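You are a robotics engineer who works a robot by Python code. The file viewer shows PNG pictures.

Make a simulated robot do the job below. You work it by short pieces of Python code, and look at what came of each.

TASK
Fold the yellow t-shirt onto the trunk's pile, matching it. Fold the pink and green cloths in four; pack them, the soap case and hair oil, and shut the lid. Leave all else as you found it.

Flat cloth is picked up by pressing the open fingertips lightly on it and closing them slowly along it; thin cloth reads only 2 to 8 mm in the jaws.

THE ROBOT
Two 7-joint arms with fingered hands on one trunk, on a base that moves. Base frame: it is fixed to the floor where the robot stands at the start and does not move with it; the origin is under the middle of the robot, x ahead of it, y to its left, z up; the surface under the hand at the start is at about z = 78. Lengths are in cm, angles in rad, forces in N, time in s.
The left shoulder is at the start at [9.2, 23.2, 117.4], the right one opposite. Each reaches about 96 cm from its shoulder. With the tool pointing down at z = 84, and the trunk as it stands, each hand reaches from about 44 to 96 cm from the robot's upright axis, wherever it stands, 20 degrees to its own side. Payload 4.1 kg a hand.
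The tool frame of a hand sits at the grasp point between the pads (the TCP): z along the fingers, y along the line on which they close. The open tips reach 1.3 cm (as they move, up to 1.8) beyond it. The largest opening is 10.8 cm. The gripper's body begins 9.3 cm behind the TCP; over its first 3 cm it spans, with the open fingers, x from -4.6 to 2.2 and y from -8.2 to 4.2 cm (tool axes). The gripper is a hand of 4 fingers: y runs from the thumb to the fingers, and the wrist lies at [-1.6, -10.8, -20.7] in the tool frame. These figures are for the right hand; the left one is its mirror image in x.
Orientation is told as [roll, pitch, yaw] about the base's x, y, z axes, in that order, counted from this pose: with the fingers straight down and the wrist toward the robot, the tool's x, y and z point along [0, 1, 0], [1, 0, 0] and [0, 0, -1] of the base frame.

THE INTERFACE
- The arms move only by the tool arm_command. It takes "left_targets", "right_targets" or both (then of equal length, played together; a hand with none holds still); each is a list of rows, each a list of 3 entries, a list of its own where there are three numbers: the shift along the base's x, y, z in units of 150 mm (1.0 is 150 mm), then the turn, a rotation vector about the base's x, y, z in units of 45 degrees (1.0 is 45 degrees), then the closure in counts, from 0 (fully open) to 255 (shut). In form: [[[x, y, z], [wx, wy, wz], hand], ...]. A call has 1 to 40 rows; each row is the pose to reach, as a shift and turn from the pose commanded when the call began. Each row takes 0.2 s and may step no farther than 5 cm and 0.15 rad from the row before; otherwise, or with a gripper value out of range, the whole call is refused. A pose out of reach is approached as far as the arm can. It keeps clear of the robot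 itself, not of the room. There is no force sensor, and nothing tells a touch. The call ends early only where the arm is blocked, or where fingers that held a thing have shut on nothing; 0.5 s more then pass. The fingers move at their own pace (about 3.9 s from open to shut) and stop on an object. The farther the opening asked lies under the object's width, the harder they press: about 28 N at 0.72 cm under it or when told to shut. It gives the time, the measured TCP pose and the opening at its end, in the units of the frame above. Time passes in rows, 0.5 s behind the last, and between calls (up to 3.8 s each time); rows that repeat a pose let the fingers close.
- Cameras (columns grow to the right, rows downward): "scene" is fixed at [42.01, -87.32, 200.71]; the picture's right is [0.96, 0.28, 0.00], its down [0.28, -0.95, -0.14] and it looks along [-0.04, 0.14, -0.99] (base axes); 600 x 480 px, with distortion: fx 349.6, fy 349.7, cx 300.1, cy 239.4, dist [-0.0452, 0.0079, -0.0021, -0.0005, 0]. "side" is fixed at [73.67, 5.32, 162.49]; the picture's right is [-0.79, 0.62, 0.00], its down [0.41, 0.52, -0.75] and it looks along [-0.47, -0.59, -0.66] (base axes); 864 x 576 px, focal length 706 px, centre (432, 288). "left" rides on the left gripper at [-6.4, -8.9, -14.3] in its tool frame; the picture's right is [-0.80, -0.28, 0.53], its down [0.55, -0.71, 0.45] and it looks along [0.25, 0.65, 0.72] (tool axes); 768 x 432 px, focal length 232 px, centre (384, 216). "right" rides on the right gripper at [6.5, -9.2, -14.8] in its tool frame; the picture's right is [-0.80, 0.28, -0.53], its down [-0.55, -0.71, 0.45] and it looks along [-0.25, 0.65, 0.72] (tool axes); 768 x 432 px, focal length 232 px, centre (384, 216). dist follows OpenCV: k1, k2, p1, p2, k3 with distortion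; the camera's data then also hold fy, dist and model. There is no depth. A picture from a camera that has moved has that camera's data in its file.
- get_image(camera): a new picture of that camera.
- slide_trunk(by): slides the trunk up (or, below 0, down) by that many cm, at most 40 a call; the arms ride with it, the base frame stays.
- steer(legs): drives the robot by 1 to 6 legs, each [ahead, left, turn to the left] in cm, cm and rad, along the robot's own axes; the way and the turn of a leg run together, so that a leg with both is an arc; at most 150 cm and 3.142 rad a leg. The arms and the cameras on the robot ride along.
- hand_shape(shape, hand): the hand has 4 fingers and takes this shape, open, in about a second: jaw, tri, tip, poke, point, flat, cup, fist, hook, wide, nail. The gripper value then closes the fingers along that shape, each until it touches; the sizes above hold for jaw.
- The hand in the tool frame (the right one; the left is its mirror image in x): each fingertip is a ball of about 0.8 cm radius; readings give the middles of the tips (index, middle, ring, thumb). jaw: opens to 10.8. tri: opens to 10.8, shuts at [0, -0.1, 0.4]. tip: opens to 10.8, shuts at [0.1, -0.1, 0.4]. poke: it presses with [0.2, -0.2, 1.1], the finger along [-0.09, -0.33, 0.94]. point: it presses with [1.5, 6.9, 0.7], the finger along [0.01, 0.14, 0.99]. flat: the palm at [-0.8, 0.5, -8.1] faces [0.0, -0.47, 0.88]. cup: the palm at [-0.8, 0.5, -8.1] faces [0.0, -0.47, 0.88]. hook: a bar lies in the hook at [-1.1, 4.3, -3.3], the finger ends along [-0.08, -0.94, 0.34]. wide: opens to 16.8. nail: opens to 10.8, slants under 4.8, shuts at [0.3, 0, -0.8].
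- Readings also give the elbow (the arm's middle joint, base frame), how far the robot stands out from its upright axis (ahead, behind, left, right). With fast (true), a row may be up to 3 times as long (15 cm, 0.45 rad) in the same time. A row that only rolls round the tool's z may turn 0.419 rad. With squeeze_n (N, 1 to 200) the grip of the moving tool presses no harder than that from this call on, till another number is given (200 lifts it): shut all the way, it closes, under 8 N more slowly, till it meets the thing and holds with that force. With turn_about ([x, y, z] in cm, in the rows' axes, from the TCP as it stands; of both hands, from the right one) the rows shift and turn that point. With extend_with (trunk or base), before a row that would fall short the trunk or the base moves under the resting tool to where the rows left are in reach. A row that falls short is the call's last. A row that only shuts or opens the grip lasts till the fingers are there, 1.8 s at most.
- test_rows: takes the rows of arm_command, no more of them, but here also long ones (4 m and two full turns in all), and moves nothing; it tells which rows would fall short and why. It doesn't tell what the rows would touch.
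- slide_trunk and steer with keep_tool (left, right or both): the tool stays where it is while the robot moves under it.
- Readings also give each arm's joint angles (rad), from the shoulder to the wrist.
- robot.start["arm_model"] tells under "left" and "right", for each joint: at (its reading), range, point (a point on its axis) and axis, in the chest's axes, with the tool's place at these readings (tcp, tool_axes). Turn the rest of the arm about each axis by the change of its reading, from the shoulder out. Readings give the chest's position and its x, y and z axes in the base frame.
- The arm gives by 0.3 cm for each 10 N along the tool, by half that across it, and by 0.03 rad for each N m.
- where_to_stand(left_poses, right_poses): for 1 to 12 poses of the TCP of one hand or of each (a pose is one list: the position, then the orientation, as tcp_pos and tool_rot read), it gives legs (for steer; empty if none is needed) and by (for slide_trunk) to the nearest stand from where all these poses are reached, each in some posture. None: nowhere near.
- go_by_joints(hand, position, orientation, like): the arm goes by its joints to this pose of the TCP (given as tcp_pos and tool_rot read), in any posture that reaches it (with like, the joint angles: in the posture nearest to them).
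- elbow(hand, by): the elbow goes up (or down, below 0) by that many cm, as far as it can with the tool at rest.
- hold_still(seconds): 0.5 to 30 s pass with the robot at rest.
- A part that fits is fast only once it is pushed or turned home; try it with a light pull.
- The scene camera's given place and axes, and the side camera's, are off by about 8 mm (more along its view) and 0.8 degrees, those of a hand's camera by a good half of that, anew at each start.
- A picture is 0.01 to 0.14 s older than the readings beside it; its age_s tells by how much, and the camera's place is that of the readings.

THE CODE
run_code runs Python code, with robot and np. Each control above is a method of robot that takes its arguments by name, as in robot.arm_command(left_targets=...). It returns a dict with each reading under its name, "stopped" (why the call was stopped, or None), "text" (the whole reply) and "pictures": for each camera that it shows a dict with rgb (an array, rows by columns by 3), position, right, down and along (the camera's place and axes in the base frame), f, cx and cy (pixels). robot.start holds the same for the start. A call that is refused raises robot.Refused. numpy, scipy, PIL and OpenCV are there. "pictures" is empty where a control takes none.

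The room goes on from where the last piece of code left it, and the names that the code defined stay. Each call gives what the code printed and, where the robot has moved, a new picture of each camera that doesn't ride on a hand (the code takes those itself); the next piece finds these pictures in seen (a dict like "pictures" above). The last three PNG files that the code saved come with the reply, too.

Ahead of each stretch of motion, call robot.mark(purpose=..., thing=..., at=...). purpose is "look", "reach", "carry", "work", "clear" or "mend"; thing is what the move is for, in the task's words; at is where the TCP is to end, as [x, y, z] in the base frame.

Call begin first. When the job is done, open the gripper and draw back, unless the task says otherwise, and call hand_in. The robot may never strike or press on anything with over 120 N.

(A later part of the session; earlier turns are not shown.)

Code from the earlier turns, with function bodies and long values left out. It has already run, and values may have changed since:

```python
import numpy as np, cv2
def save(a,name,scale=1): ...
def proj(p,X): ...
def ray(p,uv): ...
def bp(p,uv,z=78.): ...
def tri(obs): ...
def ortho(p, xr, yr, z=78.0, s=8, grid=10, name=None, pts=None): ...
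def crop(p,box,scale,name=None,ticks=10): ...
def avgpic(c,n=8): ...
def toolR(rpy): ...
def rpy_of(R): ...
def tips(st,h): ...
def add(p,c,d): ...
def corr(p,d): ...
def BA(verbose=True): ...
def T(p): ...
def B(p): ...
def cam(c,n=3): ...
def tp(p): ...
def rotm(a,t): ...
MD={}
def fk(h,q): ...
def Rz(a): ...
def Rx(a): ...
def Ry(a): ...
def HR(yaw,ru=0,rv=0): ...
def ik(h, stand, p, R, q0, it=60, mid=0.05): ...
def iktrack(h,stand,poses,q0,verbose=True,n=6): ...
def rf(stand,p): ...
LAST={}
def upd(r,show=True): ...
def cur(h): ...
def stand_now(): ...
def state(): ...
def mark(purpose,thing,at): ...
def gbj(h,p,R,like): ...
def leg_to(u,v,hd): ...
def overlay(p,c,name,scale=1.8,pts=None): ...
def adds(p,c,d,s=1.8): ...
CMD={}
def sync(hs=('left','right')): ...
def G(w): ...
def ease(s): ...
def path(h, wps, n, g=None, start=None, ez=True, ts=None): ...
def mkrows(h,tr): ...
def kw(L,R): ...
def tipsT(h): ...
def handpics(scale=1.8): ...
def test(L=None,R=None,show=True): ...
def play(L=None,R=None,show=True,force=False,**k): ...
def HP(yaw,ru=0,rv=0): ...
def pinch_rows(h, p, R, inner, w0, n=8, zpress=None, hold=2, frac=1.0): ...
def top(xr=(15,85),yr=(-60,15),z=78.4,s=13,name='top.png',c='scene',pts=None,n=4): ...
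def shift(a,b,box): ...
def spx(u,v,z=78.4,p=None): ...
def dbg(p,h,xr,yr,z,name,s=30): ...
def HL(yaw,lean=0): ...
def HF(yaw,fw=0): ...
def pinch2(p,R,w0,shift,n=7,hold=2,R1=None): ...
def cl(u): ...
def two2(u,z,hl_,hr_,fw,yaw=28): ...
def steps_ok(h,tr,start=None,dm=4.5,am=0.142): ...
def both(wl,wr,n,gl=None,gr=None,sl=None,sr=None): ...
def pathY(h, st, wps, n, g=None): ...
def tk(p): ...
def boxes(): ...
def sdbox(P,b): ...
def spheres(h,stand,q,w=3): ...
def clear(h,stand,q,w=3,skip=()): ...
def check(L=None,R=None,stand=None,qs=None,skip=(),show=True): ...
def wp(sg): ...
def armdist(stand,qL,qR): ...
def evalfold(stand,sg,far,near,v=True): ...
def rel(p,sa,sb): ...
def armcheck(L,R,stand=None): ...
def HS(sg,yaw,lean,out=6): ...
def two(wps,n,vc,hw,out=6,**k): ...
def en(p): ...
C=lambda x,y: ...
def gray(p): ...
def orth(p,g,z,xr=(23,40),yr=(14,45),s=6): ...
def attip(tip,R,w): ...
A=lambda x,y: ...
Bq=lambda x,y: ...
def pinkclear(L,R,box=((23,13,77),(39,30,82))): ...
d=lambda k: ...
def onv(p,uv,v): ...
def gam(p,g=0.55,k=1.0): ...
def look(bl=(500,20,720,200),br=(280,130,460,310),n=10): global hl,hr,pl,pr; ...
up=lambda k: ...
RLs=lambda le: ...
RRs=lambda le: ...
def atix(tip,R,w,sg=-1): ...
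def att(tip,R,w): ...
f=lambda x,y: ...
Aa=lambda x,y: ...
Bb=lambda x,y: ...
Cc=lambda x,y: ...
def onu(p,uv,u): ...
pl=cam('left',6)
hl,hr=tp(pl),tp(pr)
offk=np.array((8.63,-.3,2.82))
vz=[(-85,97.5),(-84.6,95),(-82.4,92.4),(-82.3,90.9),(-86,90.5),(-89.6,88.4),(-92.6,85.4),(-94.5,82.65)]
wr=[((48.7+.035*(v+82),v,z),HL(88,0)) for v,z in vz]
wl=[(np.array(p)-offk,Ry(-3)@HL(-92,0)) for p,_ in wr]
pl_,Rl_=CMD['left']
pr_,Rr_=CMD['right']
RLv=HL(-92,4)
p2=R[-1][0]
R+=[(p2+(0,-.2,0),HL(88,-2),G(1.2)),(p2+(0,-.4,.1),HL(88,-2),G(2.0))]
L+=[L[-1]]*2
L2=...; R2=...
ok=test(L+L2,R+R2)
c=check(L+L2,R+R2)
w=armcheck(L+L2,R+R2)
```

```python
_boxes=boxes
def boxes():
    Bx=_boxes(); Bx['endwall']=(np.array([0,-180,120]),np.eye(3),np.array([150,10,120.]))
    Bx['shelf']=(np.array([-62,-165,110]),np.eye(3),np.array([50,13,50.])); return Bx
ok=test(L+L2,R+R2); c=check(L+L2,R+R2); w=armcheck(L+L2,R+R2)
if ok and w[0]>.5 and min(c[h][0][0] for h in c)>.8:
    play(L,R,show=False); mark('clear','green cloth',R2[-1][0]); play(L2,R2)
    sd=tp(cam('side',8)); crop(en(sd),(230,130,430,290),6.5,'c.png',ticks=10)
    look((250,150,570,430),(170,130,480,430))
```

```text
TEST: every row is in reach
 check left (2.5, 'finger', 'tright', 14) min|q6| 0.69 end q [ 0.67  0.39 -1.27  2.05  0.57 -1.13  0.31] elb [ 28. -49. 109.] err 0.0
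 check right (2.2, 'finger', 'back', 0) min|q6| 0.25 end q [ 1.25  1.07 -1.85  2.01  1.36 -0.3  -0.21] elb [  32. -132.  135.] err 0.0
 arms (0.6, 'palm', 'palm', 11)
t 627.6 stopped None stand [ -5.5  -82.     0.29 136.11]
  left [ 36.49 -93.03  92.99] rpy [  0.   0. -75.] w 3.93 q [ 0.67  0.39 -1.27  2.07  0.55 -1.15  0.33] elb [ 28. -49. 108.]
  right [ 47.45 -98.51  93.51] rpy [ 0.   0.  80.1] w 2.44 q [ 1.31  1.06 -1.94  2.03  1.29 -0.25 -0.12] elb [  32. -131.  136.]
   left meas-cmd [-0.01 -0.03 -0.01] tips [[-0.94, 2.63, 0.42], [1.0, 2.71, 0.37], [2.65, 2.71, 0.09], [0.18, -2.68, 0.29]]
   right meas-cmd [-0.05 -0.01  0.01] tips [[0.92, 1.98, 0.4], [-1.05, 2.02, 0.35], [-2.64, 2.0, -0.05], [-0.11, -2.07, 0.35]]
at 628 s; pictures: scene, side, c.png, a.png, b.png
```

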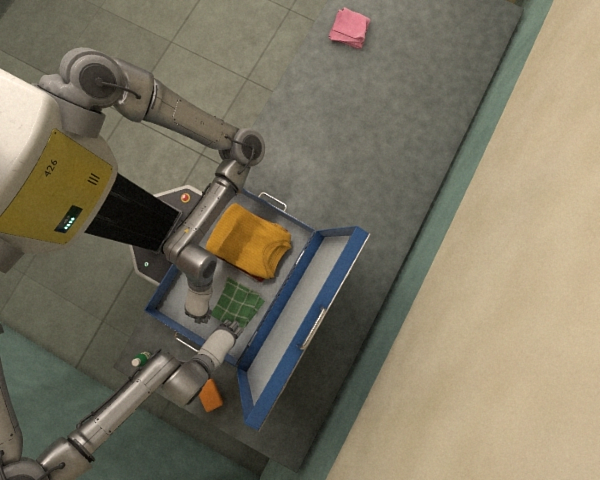

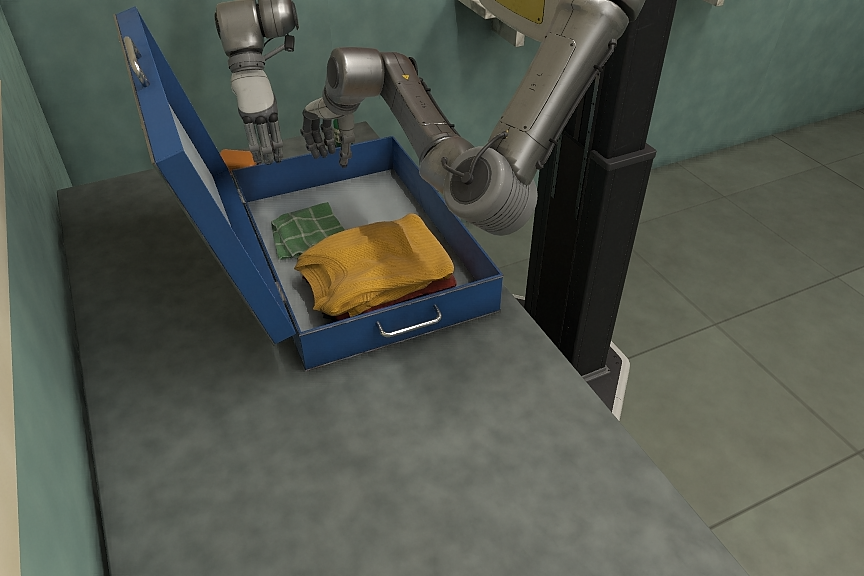

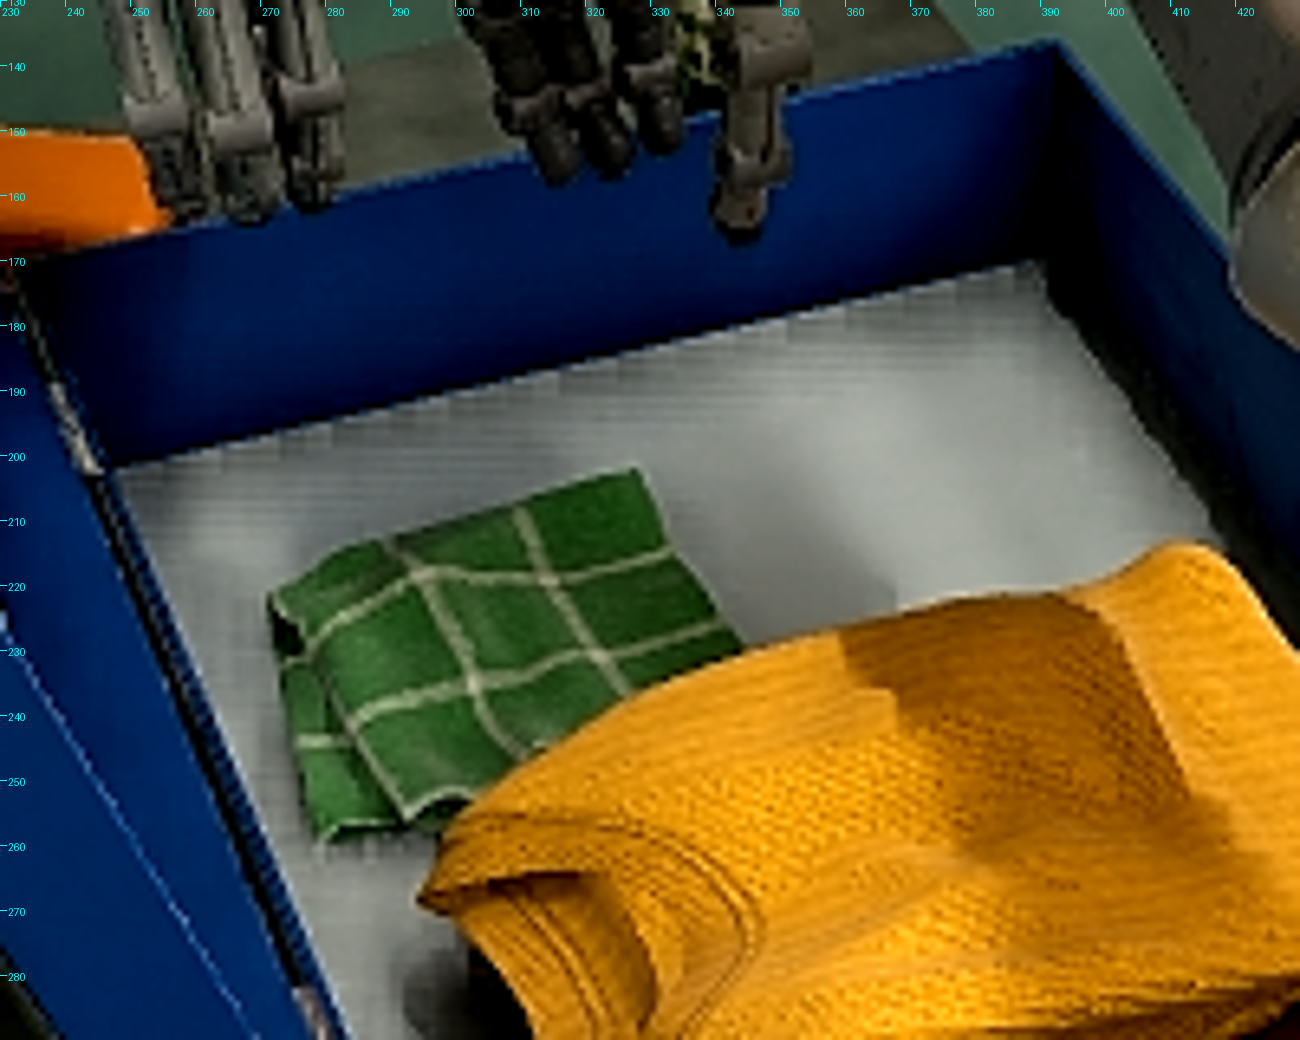

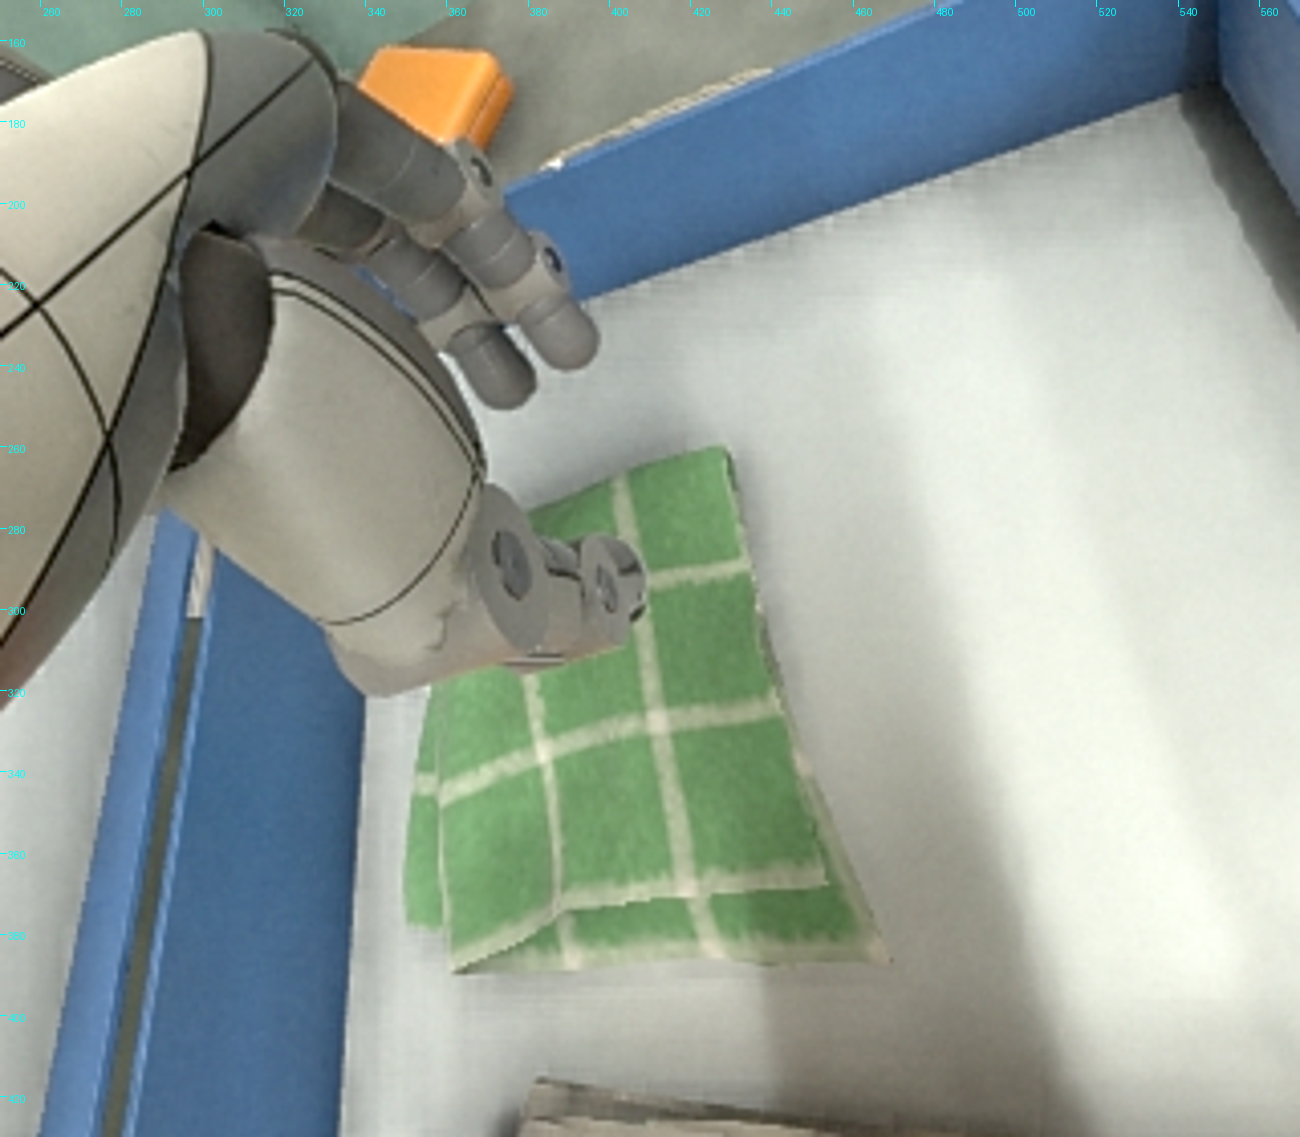

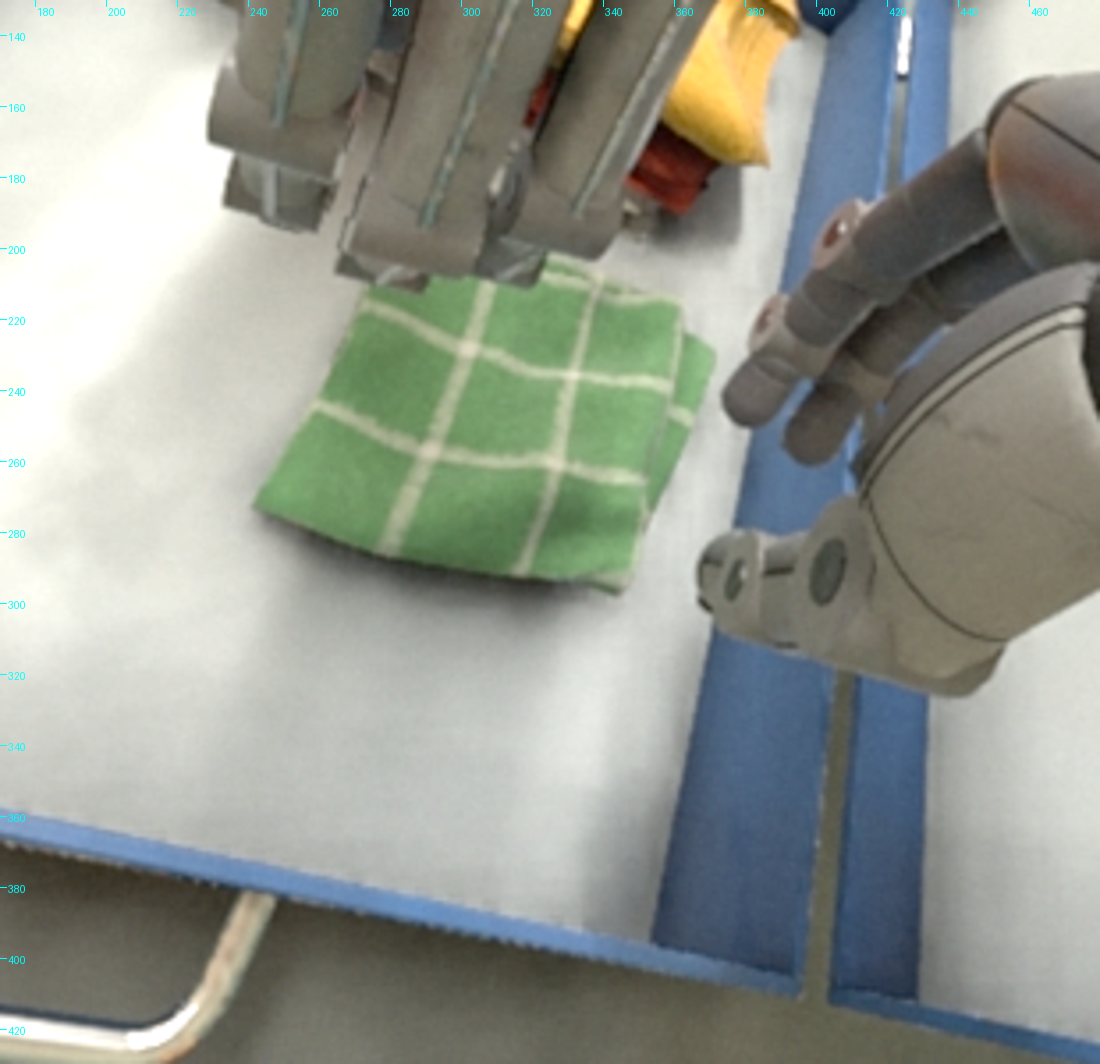

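```python
sc=tp(cam('scene',12)); ortho(sc,(17,59),(-110,-76),z=79,s=28,grid=2,name='a.png')
ortho(sc,(18,44),(6,36),z=79.3,s=32,grid=2,name='b.png')
ortho(dict(hl,rgb=gam(pl,.8,1.4)),(30,58),(-104,-78),z=79,s=32,grid=2,name='c.png')
```

```text
at 628 s; pictures: a.png, b.png, c.png
```

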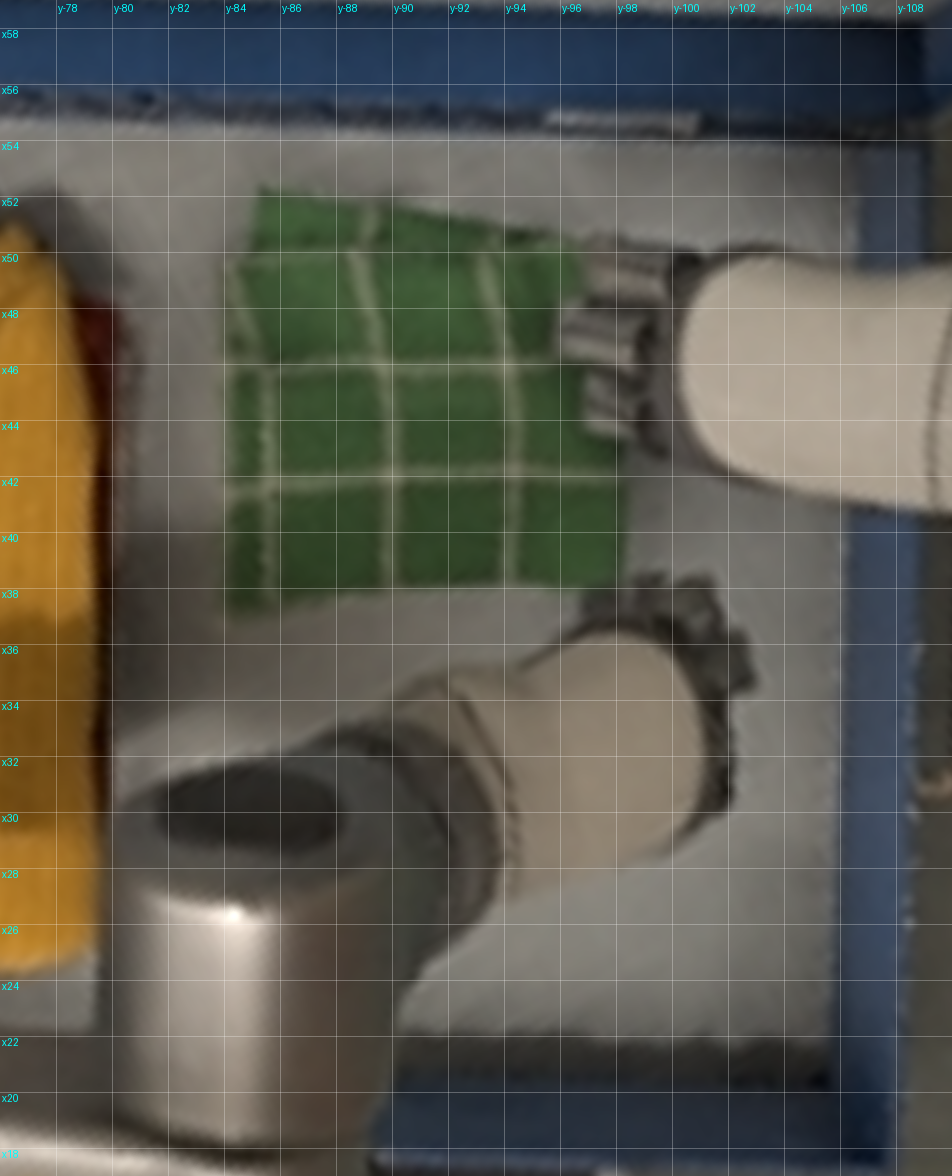

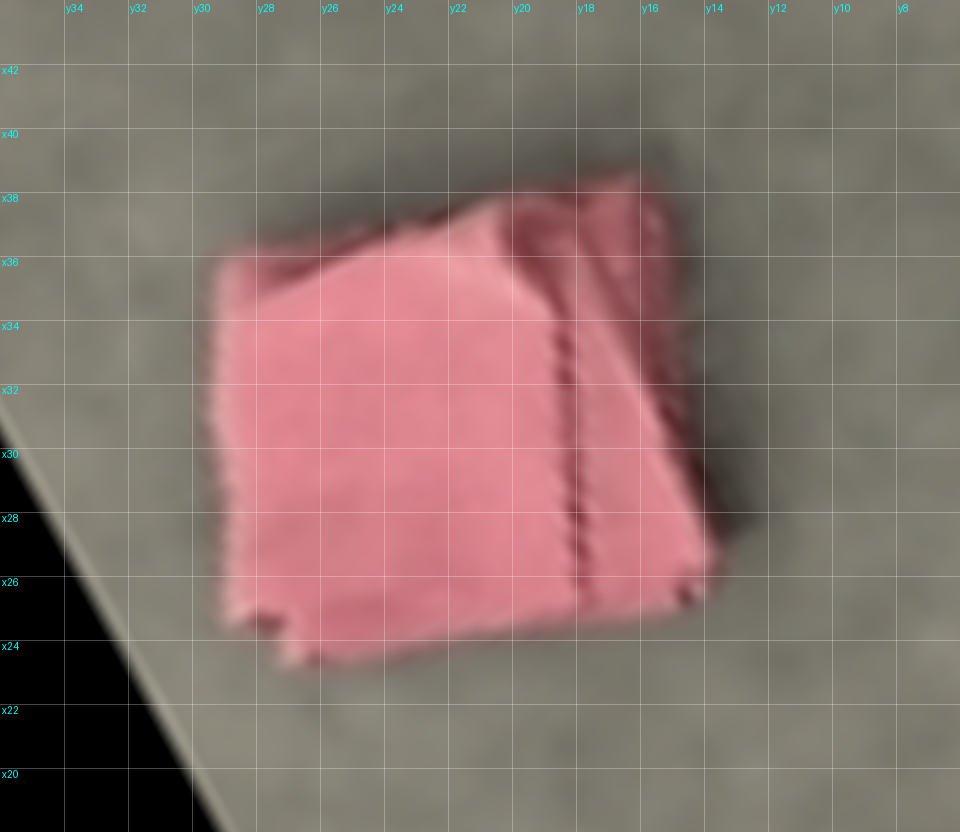

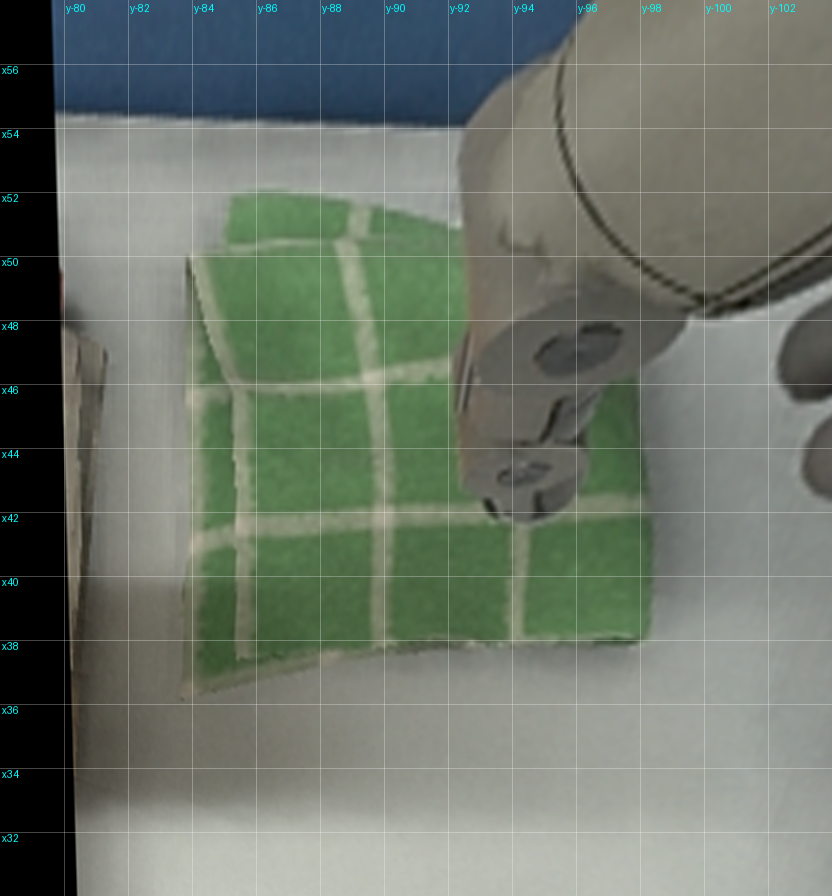

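```python
print([ (k,LAST[k]) for k in LAST if 'stand' in k or 'out' in k])
print(MD['left']['rg'].round(2).tolist())
q0=np.array(LAST['left_joint angles'])
for st in ((-36,6,0,136.1),(-42,6,0,136.1),(-40,2,0,126),(-42,10,0,126)):
    print(st)
    ps=[((st[0]+50,st[1]+15,95),HL(-10,0)),((30,28.5,81.5),HL(0,0)),attip((27.5,22,80.3),HL(0,2),9),attip((22,22,80.3),HL(0,20),8),attip((17.3,22,80.2),HL(0,52),5),attip((17.3,22,80.2),HL(0,52),1.3),((20,22,88),HL(0,30)),((22,22,100),HL(-20,0))]
    out=iktrack('left',st,ps,q0,n=8); print([clear('left',st,o_[0],5)[:2] for o_ in out])
```

```text
[('stands out', [58.0, 29.0, 39.0, 58.0]), ('right hand out of reach, approached as far as the arm can', 'row 4 (row 4: joint 4, 6 at its end (1 is at the shoulder); short by 1.0 cm and 0.0 rad)'), ("left joints allow a turn about the tool's z of", [2.269, -1.396]), ("right joints allow a turn about the tool's z of", [0.0, 0.0])]
[[-1.15, 2.97], [-0.4, 2.57], [-2.57, 2.57], [0.03, 2.51], [-2.86, 2.86], [-2.01, 2.01], [-3.0, 3.0]]
(-36, 6, 0, 136.1)
left [14. 21. 95.] err 0.00 margin 0.27 q [ 0.3   0.68 -0.88  2.25  0.14 -1.45  0.98] elbow [-15.  51. 107.]
left [30.  28.5 81.5] err 0.00 margin 0.96 q [ 0.44  0.56 -0.83  1.48  0.19 -0.96  0.95] elbow [-10.  47. 107.]
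left [22.19 22.   80.53] err 0.00 margin 0.85 q [ 0.29  0.49 -0.88  1.66 -0.06 -1.08  1.07] elbow [-15.  45. 103.]
left [17.35 22.   79.05] err 0.00 margin 0.85 q [ 0.03  0.45 -0.84  1.63 -0.68 -0.8   1.36] elbow [-26.  44. 101.]
left [14.94 22.   77.86] err 0.00 margin 0.57 q [-0.01  0.44 -0.87  1.23 -1.84 -0.91  2.43] elbow [-27.  44. 100.]
left [16.08 22.   79.32] err 0.00 margin 0.62 q [ 0.02  0.47 -0.92  1.27 -1.75 -0.92  2.38] elbow [-26.  45. 101.]
left [20. 22. 88.] err 0.00 margin 0.73 q [ 0.03  0.47 -0.79  1.78 -0.77 -0.84  1.34] elbow [-25.  45. 101.]
left [ 22.  22. 100.] err 0.00 margin 0.37 q [ 0.53  0.79 -0.83  2.14  0.48 -1.31  0.82] elbow [ -8.  53. 113.]
[(23.1, 'palm'), (9.3, 'palm'), (8.3, 'palm'), (6.7, 'palm'), (7.6, 'palm'), (7.4, 'palm'), (14.2, 'palm'), (27.8, 'palm')]
(-42, 6, 0, 136.1)
left [ 8. 21. 95.] err 0.00 margin 0.27 q [ 0.3   0.68 -0.88  2.25  0.14 -1.45  0.98] elbow [-21.  51. 107.]
left [30.  28.5 81.5] err 0.00 margin 0.90 q [ 0.57  0.5  -0.84  1.25  0.28 -0.88  0.88] elbow [-11.  44. 109.]
left [22.19 22.   80.53] err 0.00 margin 0.85 q [ 0.41  0.45 -0.87  1.49  0.03 -1.01  1.04] elbow [-17.  43. 105.]
left [17.35 22.   79.05] err 0.00 margin 0.81 q [ 0.14  0.41 -0.81  1.5  -0.6  -0.75  1.32] elbow [-27.  43. 101.]
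left [14.94 22.   77.86] err 0.00 margin 0.53 q [ 0.09  0.39 -0.84  1.12 -1.84 -0.85  2.47] elbow [-29.  42. 100.]
left [16.08 22.   79.32] err 0.00 margin 0.58 q [ 0.13  0.42 -0.88  1.15 -1.74 -0.86  2.42] elbow [-28.  43. 101.]
left [20. 22. 88.] err 0.00 margin 0.83 q [ 0.15  0.43 -0.76  1.65 -0.69 -0.79  1.31] elbow [-27.  43. 101.]
left [ 22.  22. 100.] err 0.00 margin 0.56 q [ 0.64  0.76 -0.85  1.95  0.56 -1.23  0.77] elbow [-11.  52. 115.]
[(24.5, 'palm'), (9.3, 'palm'), (8.3, 'palm'), (6.7, 'palm'), (7.6, 'palm'), (7.4, 'palm'), (14.2, 'palm'), (27.8, 'palm')]
(-40, 2, 0, 126)
left [10. 17. 95.] err 0.00 margin 0.08 q [ 0.48  0.74 -0.82  2.44  0.35 -1.69  1.06] elbow [-14.  48. 101.]
left [30.  28.5 81.5] err 0.00 margin 0.91 q [ 0.56  0.71 -0.79  1.61  0.41 -1.09  0.88] elbow [-11.  47. 102.]
left [22.19 22.   80.53] err 0.00 margin 0.67 q [ 0.43  0.66 -0.84  1.85  0.18 -1.22  1.04] elbow [-15.  46.  99.]
left [17.35 22.   79.05] err 0.00 margin 0.62 q [ 0.15  0.64 -0.84  1.9  -0.38 -0.99  1.23] elbow [-25.  46.  95.]
left [14.94 22.   77.86] err 0.00 margin 0.83 q [-0.07  0.52 -0.68  1.56 -1.67 -0.69  2.17] elbow [-33.  43.  92.]
left [16.08 22.   79.32] err 0.00 margin 0.89 q [-0.05  0.53 -0.69  1.59 -1.6  -0.69  2.11] elbow [-32.  43.  92.]
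left [20. 22. 88.] err 0.00 margin 0.50 q [ 0.15  0.6  -0.72  2.01 -0.45 -1.    1.14] elbow [-25.  45.  94.]
left [ 22.  22. 100.] err 0.00 margin 0.37 q [ 0.69  0.9  -0.69  2.15  0.76 -1.39  0.76] elbow [ -9.  52. 110.]
[(23.9, 'palm'), (9.3, 'palm'), (8.3, 'palm'), (6.7, 'palm'), (7.6, 'palm'), (7.4, 'palm'), (14.2, 'palm'), (27.8, 'palm')]
(-42, 10, 0, 126)
left [ 8. 25. 95.] err 0.00 margin 0.08 q [ 0.48  0.74 -0.82  2.44  0.35 -1.69  1.06] elbow [-16.  56. 101.]
left [30.  28.5 81.5] err 0.00 margin 0.86 q [ 0.66  0.57 -0.86  1.52  0.35 -1.14  0.96] elbow [ -9.  49. 102.]
left [22.19 22.   80.53] err 0.00 margin 0.72 q [ 0.54  0.51 -0.93  1.74  0.14 -1.29  1.11] elbow [-13.  48.  98.]
left [17.35 22.   79.05] err 0.00 margin 0.71 q [ 0.31  0.52 -0.99  1.81 -0.41 -1.11  1.31] elbow [-21.  50.  94.]
left [14.94 22.   77.86] err 0.00 margin 0.88 q [ 0.14  0.48 -0.99  1.49 -1.44 -0.95  2.04] elbow [-27.  49.  91.]
left [16.08 22.   79.32] err 0.00 margin 0.88 q [ 0.15  0.48 -0.96  1.52 -1.41 -0.93  2.  ] elbow [-27.  49.  92.]
left [20. 22. 88.] err 0.00 margin 0.60 q [ 0.3   0.48 -0.86  1.91 -0.51 -1.12  1.2 ] elbow [-21.  48.  93.]
left [ 22.  22. 100.] err 0.00 margin 0.47 q [ 0.76  0.66 -0.72  2.05  0.64 -1.52  0.77] elbow [ -6.  52. 106.]
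[(24.5, 'palm'), (9.3, 'palm'), (8.3, 'palm'), (6.7, 'palm'), (7.6, 'palm'), (7.4, 'palm'), (14.2, 'palm'), (27.8, 'palm')]
at 628 s; pictures: none, as the robot has not moved
```

```python
mark('reach','pink cloth',(30,27,86))
L,R=both([((39,-84,95),HL(-50,0)),((45,-67,93.5),HL(-5,0))],[((45,-102,97),HL(55,0)),((43,-106,97),HL(12,0))],14,gl=G(5.5),gr=G(6))
ok=test(L,R); c=check(L,R); w=armcheck(L,R)
if ok and w[0]>1 and min(c[h][0][0] for h in c)>2:
    play(L,R,show=False)
    upd(robot.steer(legs=[leg_to(-34,6,0)])); sync()
    hl,hr=handpics()
```

```text
TEST: every row is in reach
 check left (7.3, 'finger', 'lid', 13) min|q6| 1.15 end q [ 0.29  0.63 -0.88  2.19  0.08 -1.47  1.02] elb [ 14. -38. 106.] err 0.0
 check right (5.3, 'finger', 'lid', 0) min|q6| 0.26 end q [ 0.55  1.2  -1.25  2.35  0.21 -1.09  1.36] elb [  17. -139.  124.] err 0.0
 arms (3.6, 'finger', 'finger', 1)
t 636.7 stopped None stand [-32.71   5.55  -0.34 136.11]
  left [17.5  20.23 93.48] rpy [ 0.   0.  -5.5] w 5.42 q [ 0.27  0.62 -0.87  2.21  0.06 -1.48  1.01] elb [-13.  49. 105.]
  right [ 15.14 -18.84  97.01] rpy [ 0.  -0.2 11.7] w 5.71 q [ 0.55  1.22 -1.26  2.36  0.2  -1.09  1.36] elb [-11. -52. 124.]
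at 637 s; pictures: scene, side, hl.png, hr.png
```

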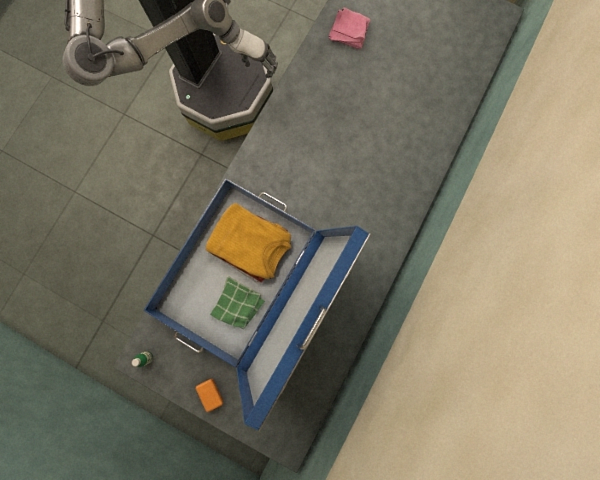

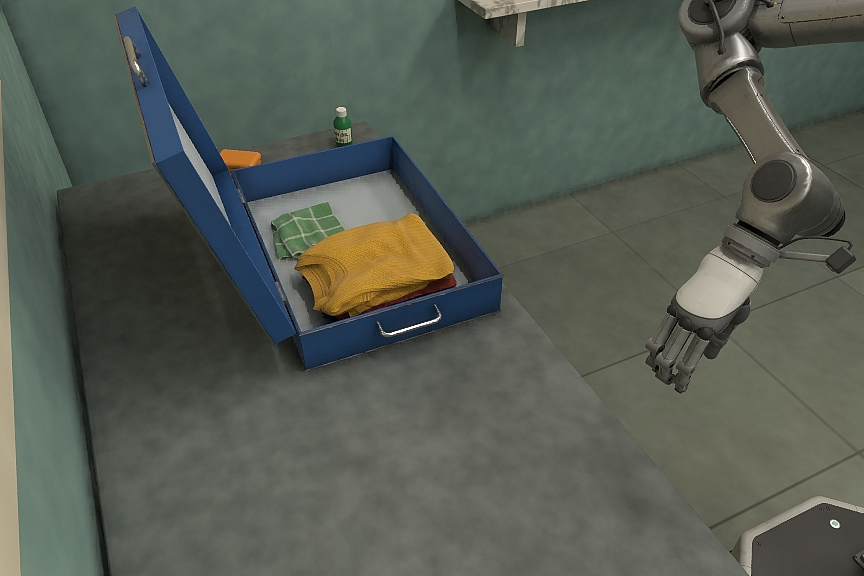

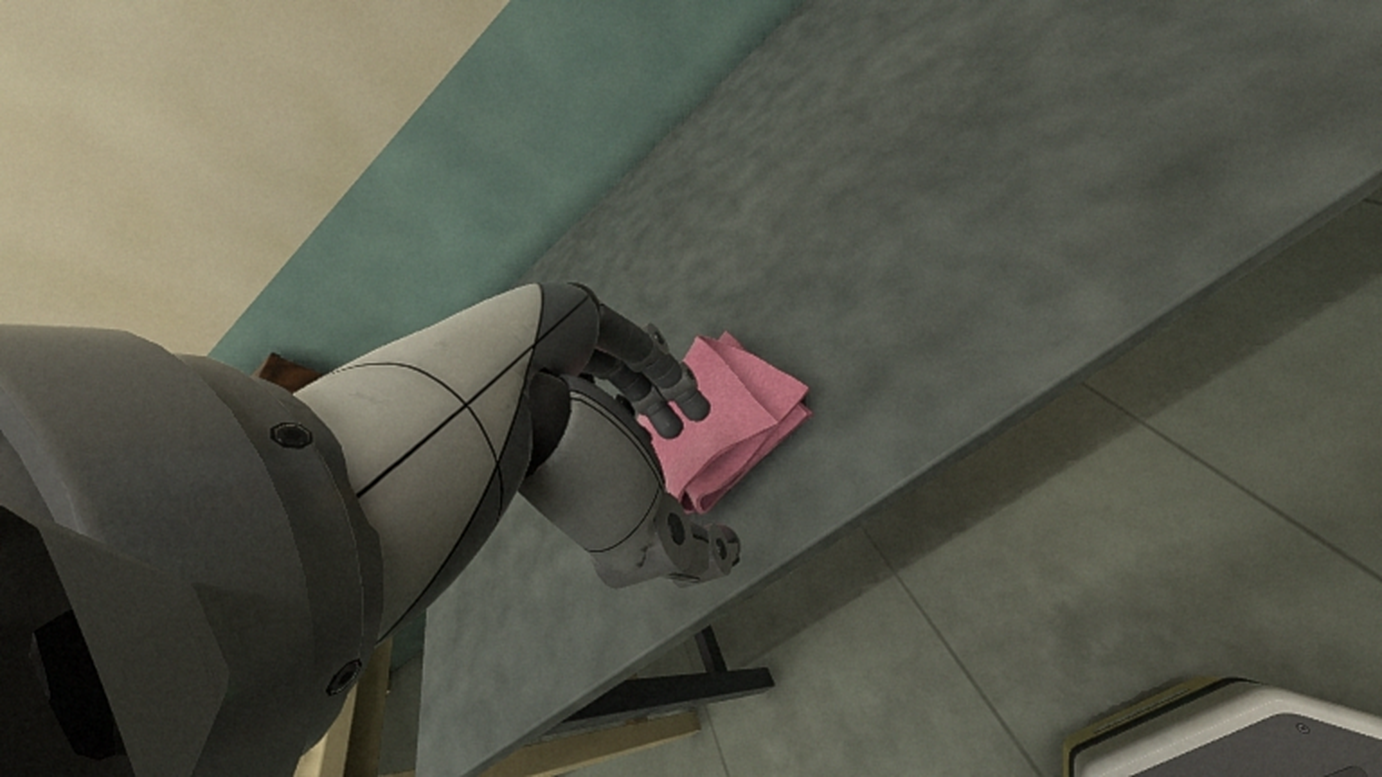

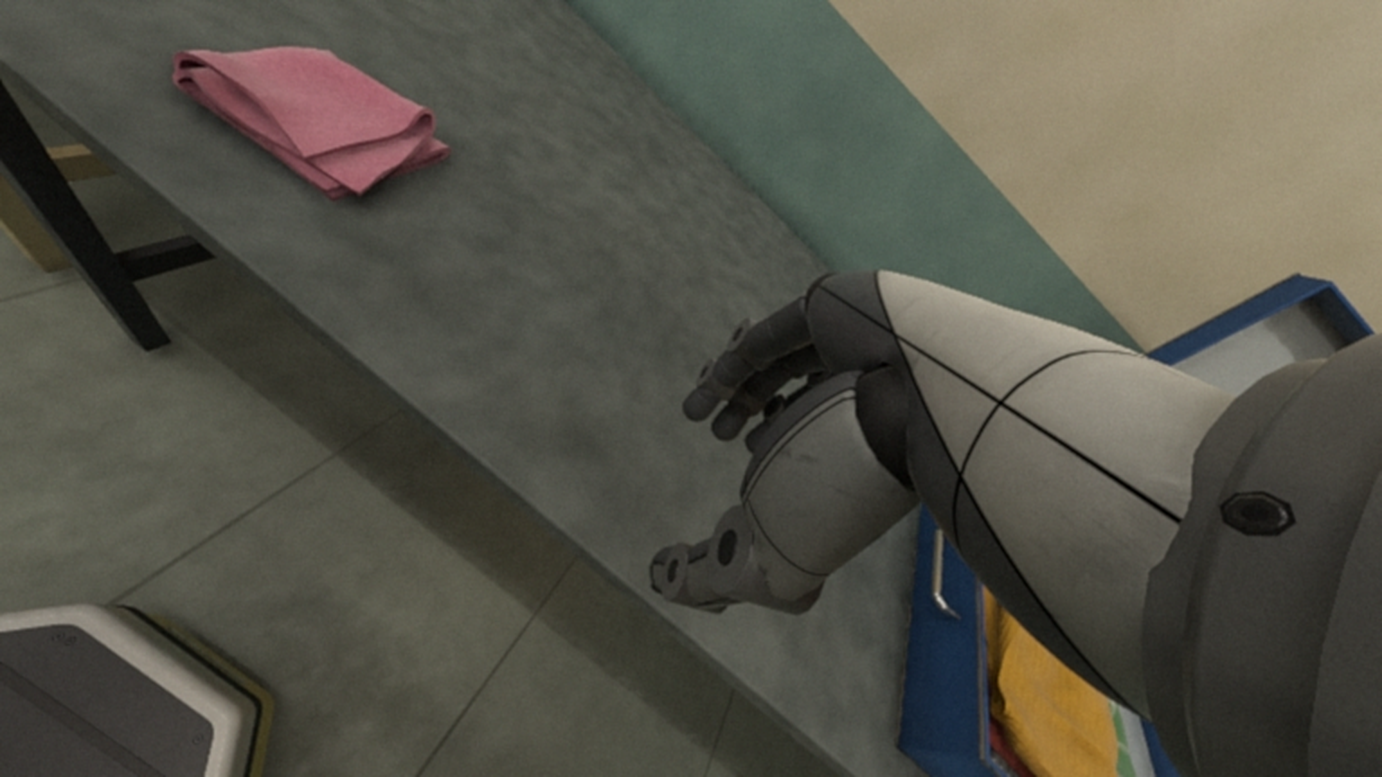

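```python
pl=cam('left',16); pr=cam('right',16); hl,hr=tp(pl),tp(pr)
crop(gam(pl,.9,1.4),(345,175,465,295),9,'a.png',ticks=10)
crop(gam(pr,.9,1.5),(85,15,260,120),7.5,'b.png',ticks=10)
crop(gam(pl,.7,2),(300,250,520,410),5,'c.png',ticks=10)
```

```text
at 637 s; pictures: a.png, b.png, c.png
```

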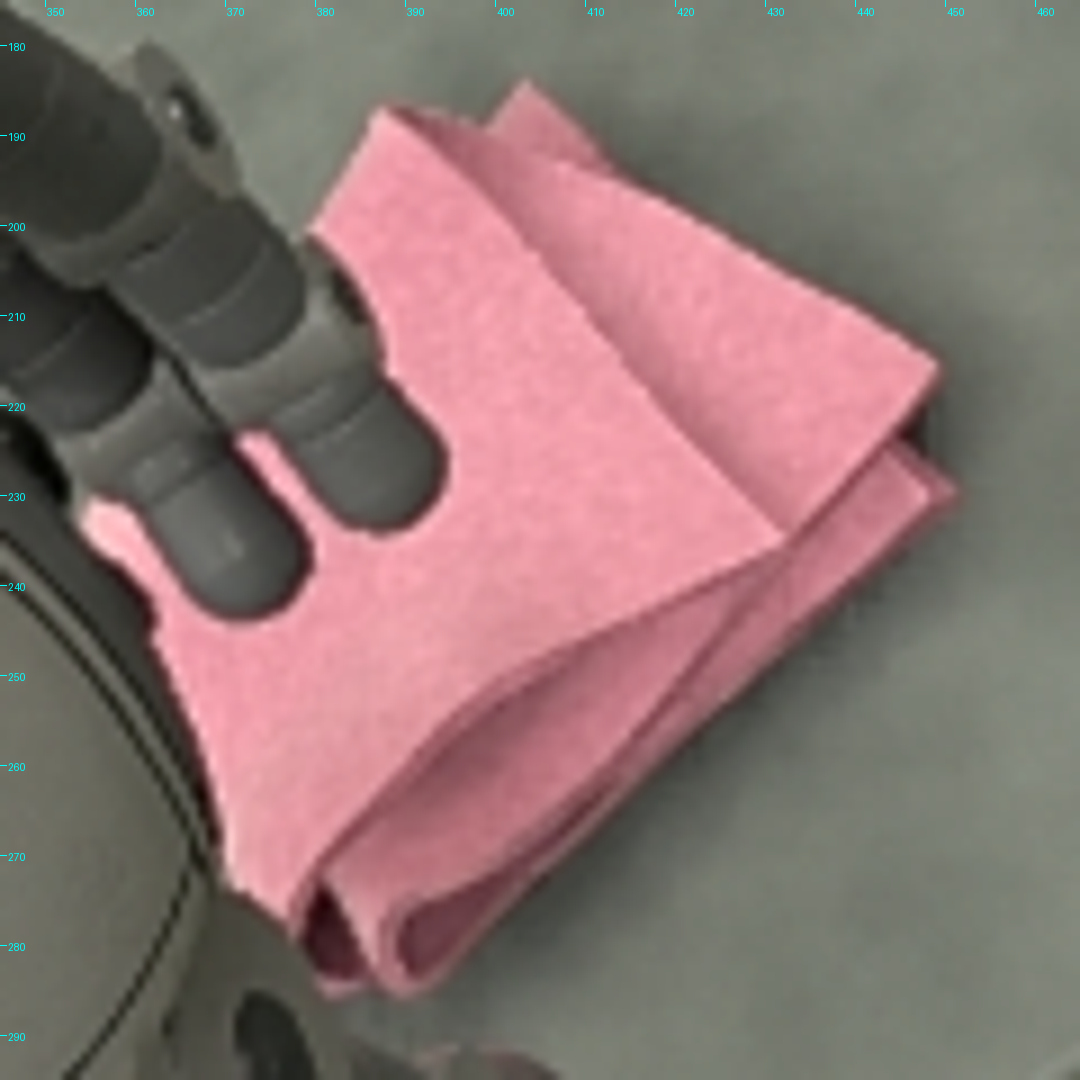

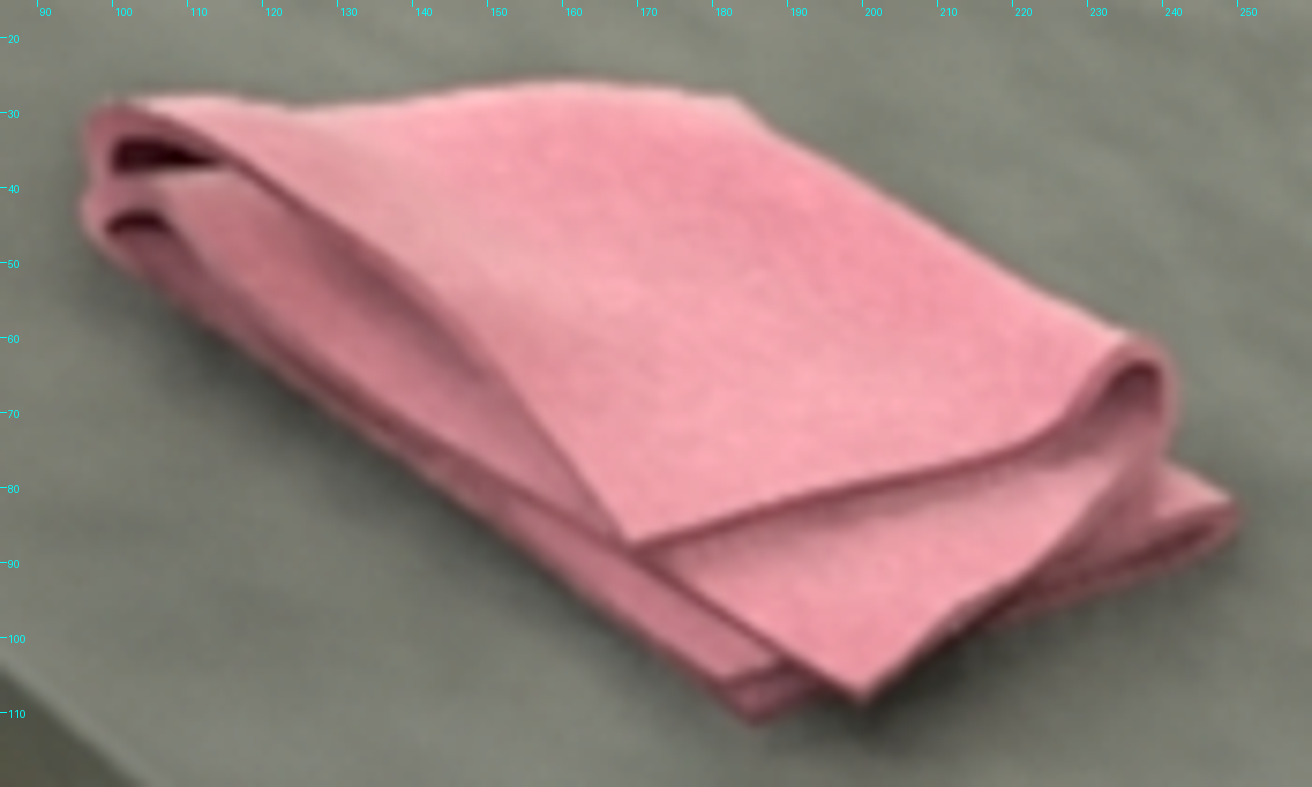

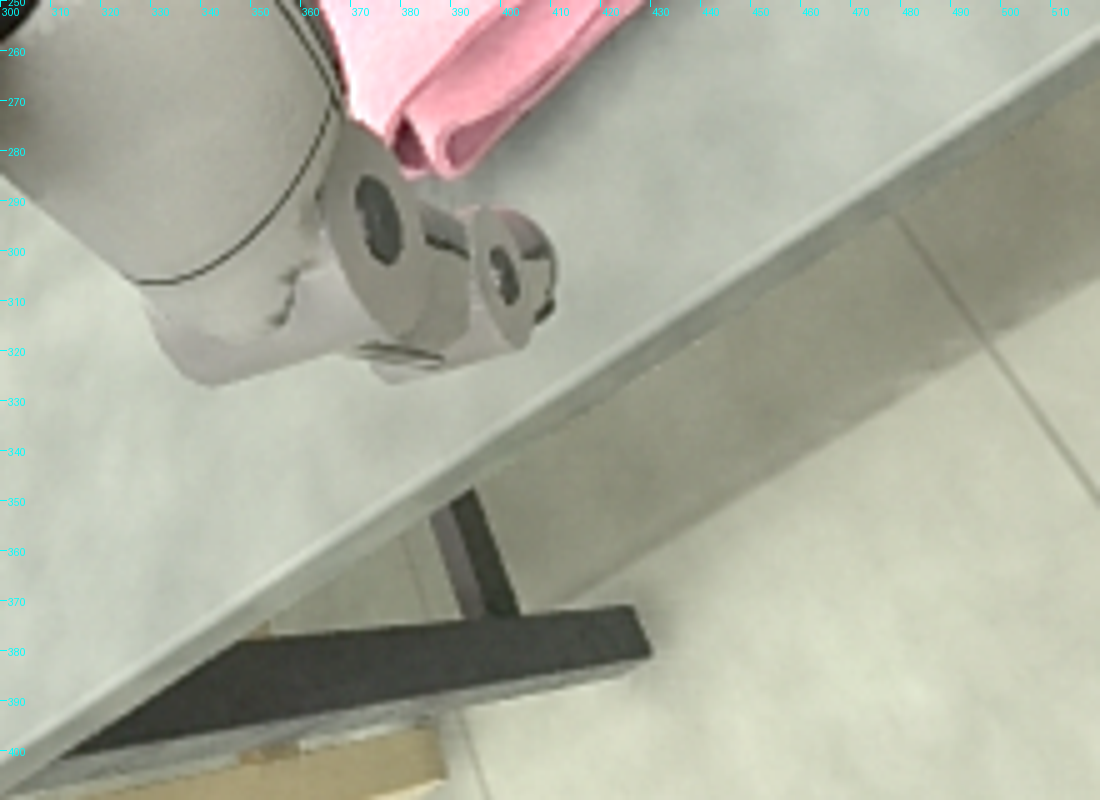

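```python
Aa=lambda x,y:(345+x/9,175+y/9); Bb=lambda x,y:(85+x/7.5,15+y/7.5)
prs={'top corner':((788,538),(628,548)),'L3 corner':((942,366),(863,700)),'L2 corner':((930,492),(725,683)),'L1 corner':((958,488),(757,720)),'far top':((385,107),(1135,340)),'far bot':((528,80),(1238,510)),'inner loop':((400,990),(85,215)),'outer loop top':((298,905),(105,108))}
for k,(a,b) in prs.items():
    X,e=tri([(hl,Aa(*a)),(hr,Bb(*b))]); print(k,X.round(2),np.round(e,2))
print('arch',[onu(hl,Aa(*a),25).round(1).tolist() for a in((320,865),(400,765),(470,700),(600,630))])
print('arch r',[onu(hr,Bb(*a),25).round(1).tolist() for a in((170,122),(300,195),(430,290),(540,420))])
print('edge',[bp(hl,(300+x/5,250+y/5),77.95).round(2).tolist() for x,y in((1100,30),(800,232),(500,435),(200,638))])
sc=tp(cam('scene',10)); ortho(dict(sc,rgb=gam(sc,.8,1.5)),(12,42),(4,36),z=77.95,s=30,grid=2,name='a.png')
ortho(dict(hl,rgb=gam(pl,.8,1.6)),(12,42),(4,36),z=77.95,s=30,grid=2,name='b.png')
```

```text
top corner [25.37 17.21 79.81] [0.12 0.12]
L3 corner [26.87 13.57 78.94] [0.07 0.07]
L2 corner [25.28 15.   78.57] [0.09 0.09]
L1 corner [25.49 14.61 77.89] [0.04 0.04]
far top [37.66 18.67 81.47] [0.12 0.12]
far bot [38.66 16.28 78.67] [0.07 0.07]
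inner loop [23.5  26.96 78.85] [0.03 0.03]
outer loop top [24.61 27.22 80.65] [0.27 0.27]
arch [[25.0, 26.4, 81.1], [25.0, 24.1, 82.1], [25.0, 22.5, 82.4], [25.0, 20.3, 81.7]]
arch r [[25.0, 26.7, 80.6], [25.0, 23.7, 81.6], [25.0, 20.8, 82.1], [25.0, 18.6, 81.4]]
edge [[16.97, 10.21, 77.95], [16.89, 19.04, 77.95], [16.78, 28.97, 77.95], [16.65, 40.19, 77.95]]
at 637 s; pictures: a.png, b.png
```

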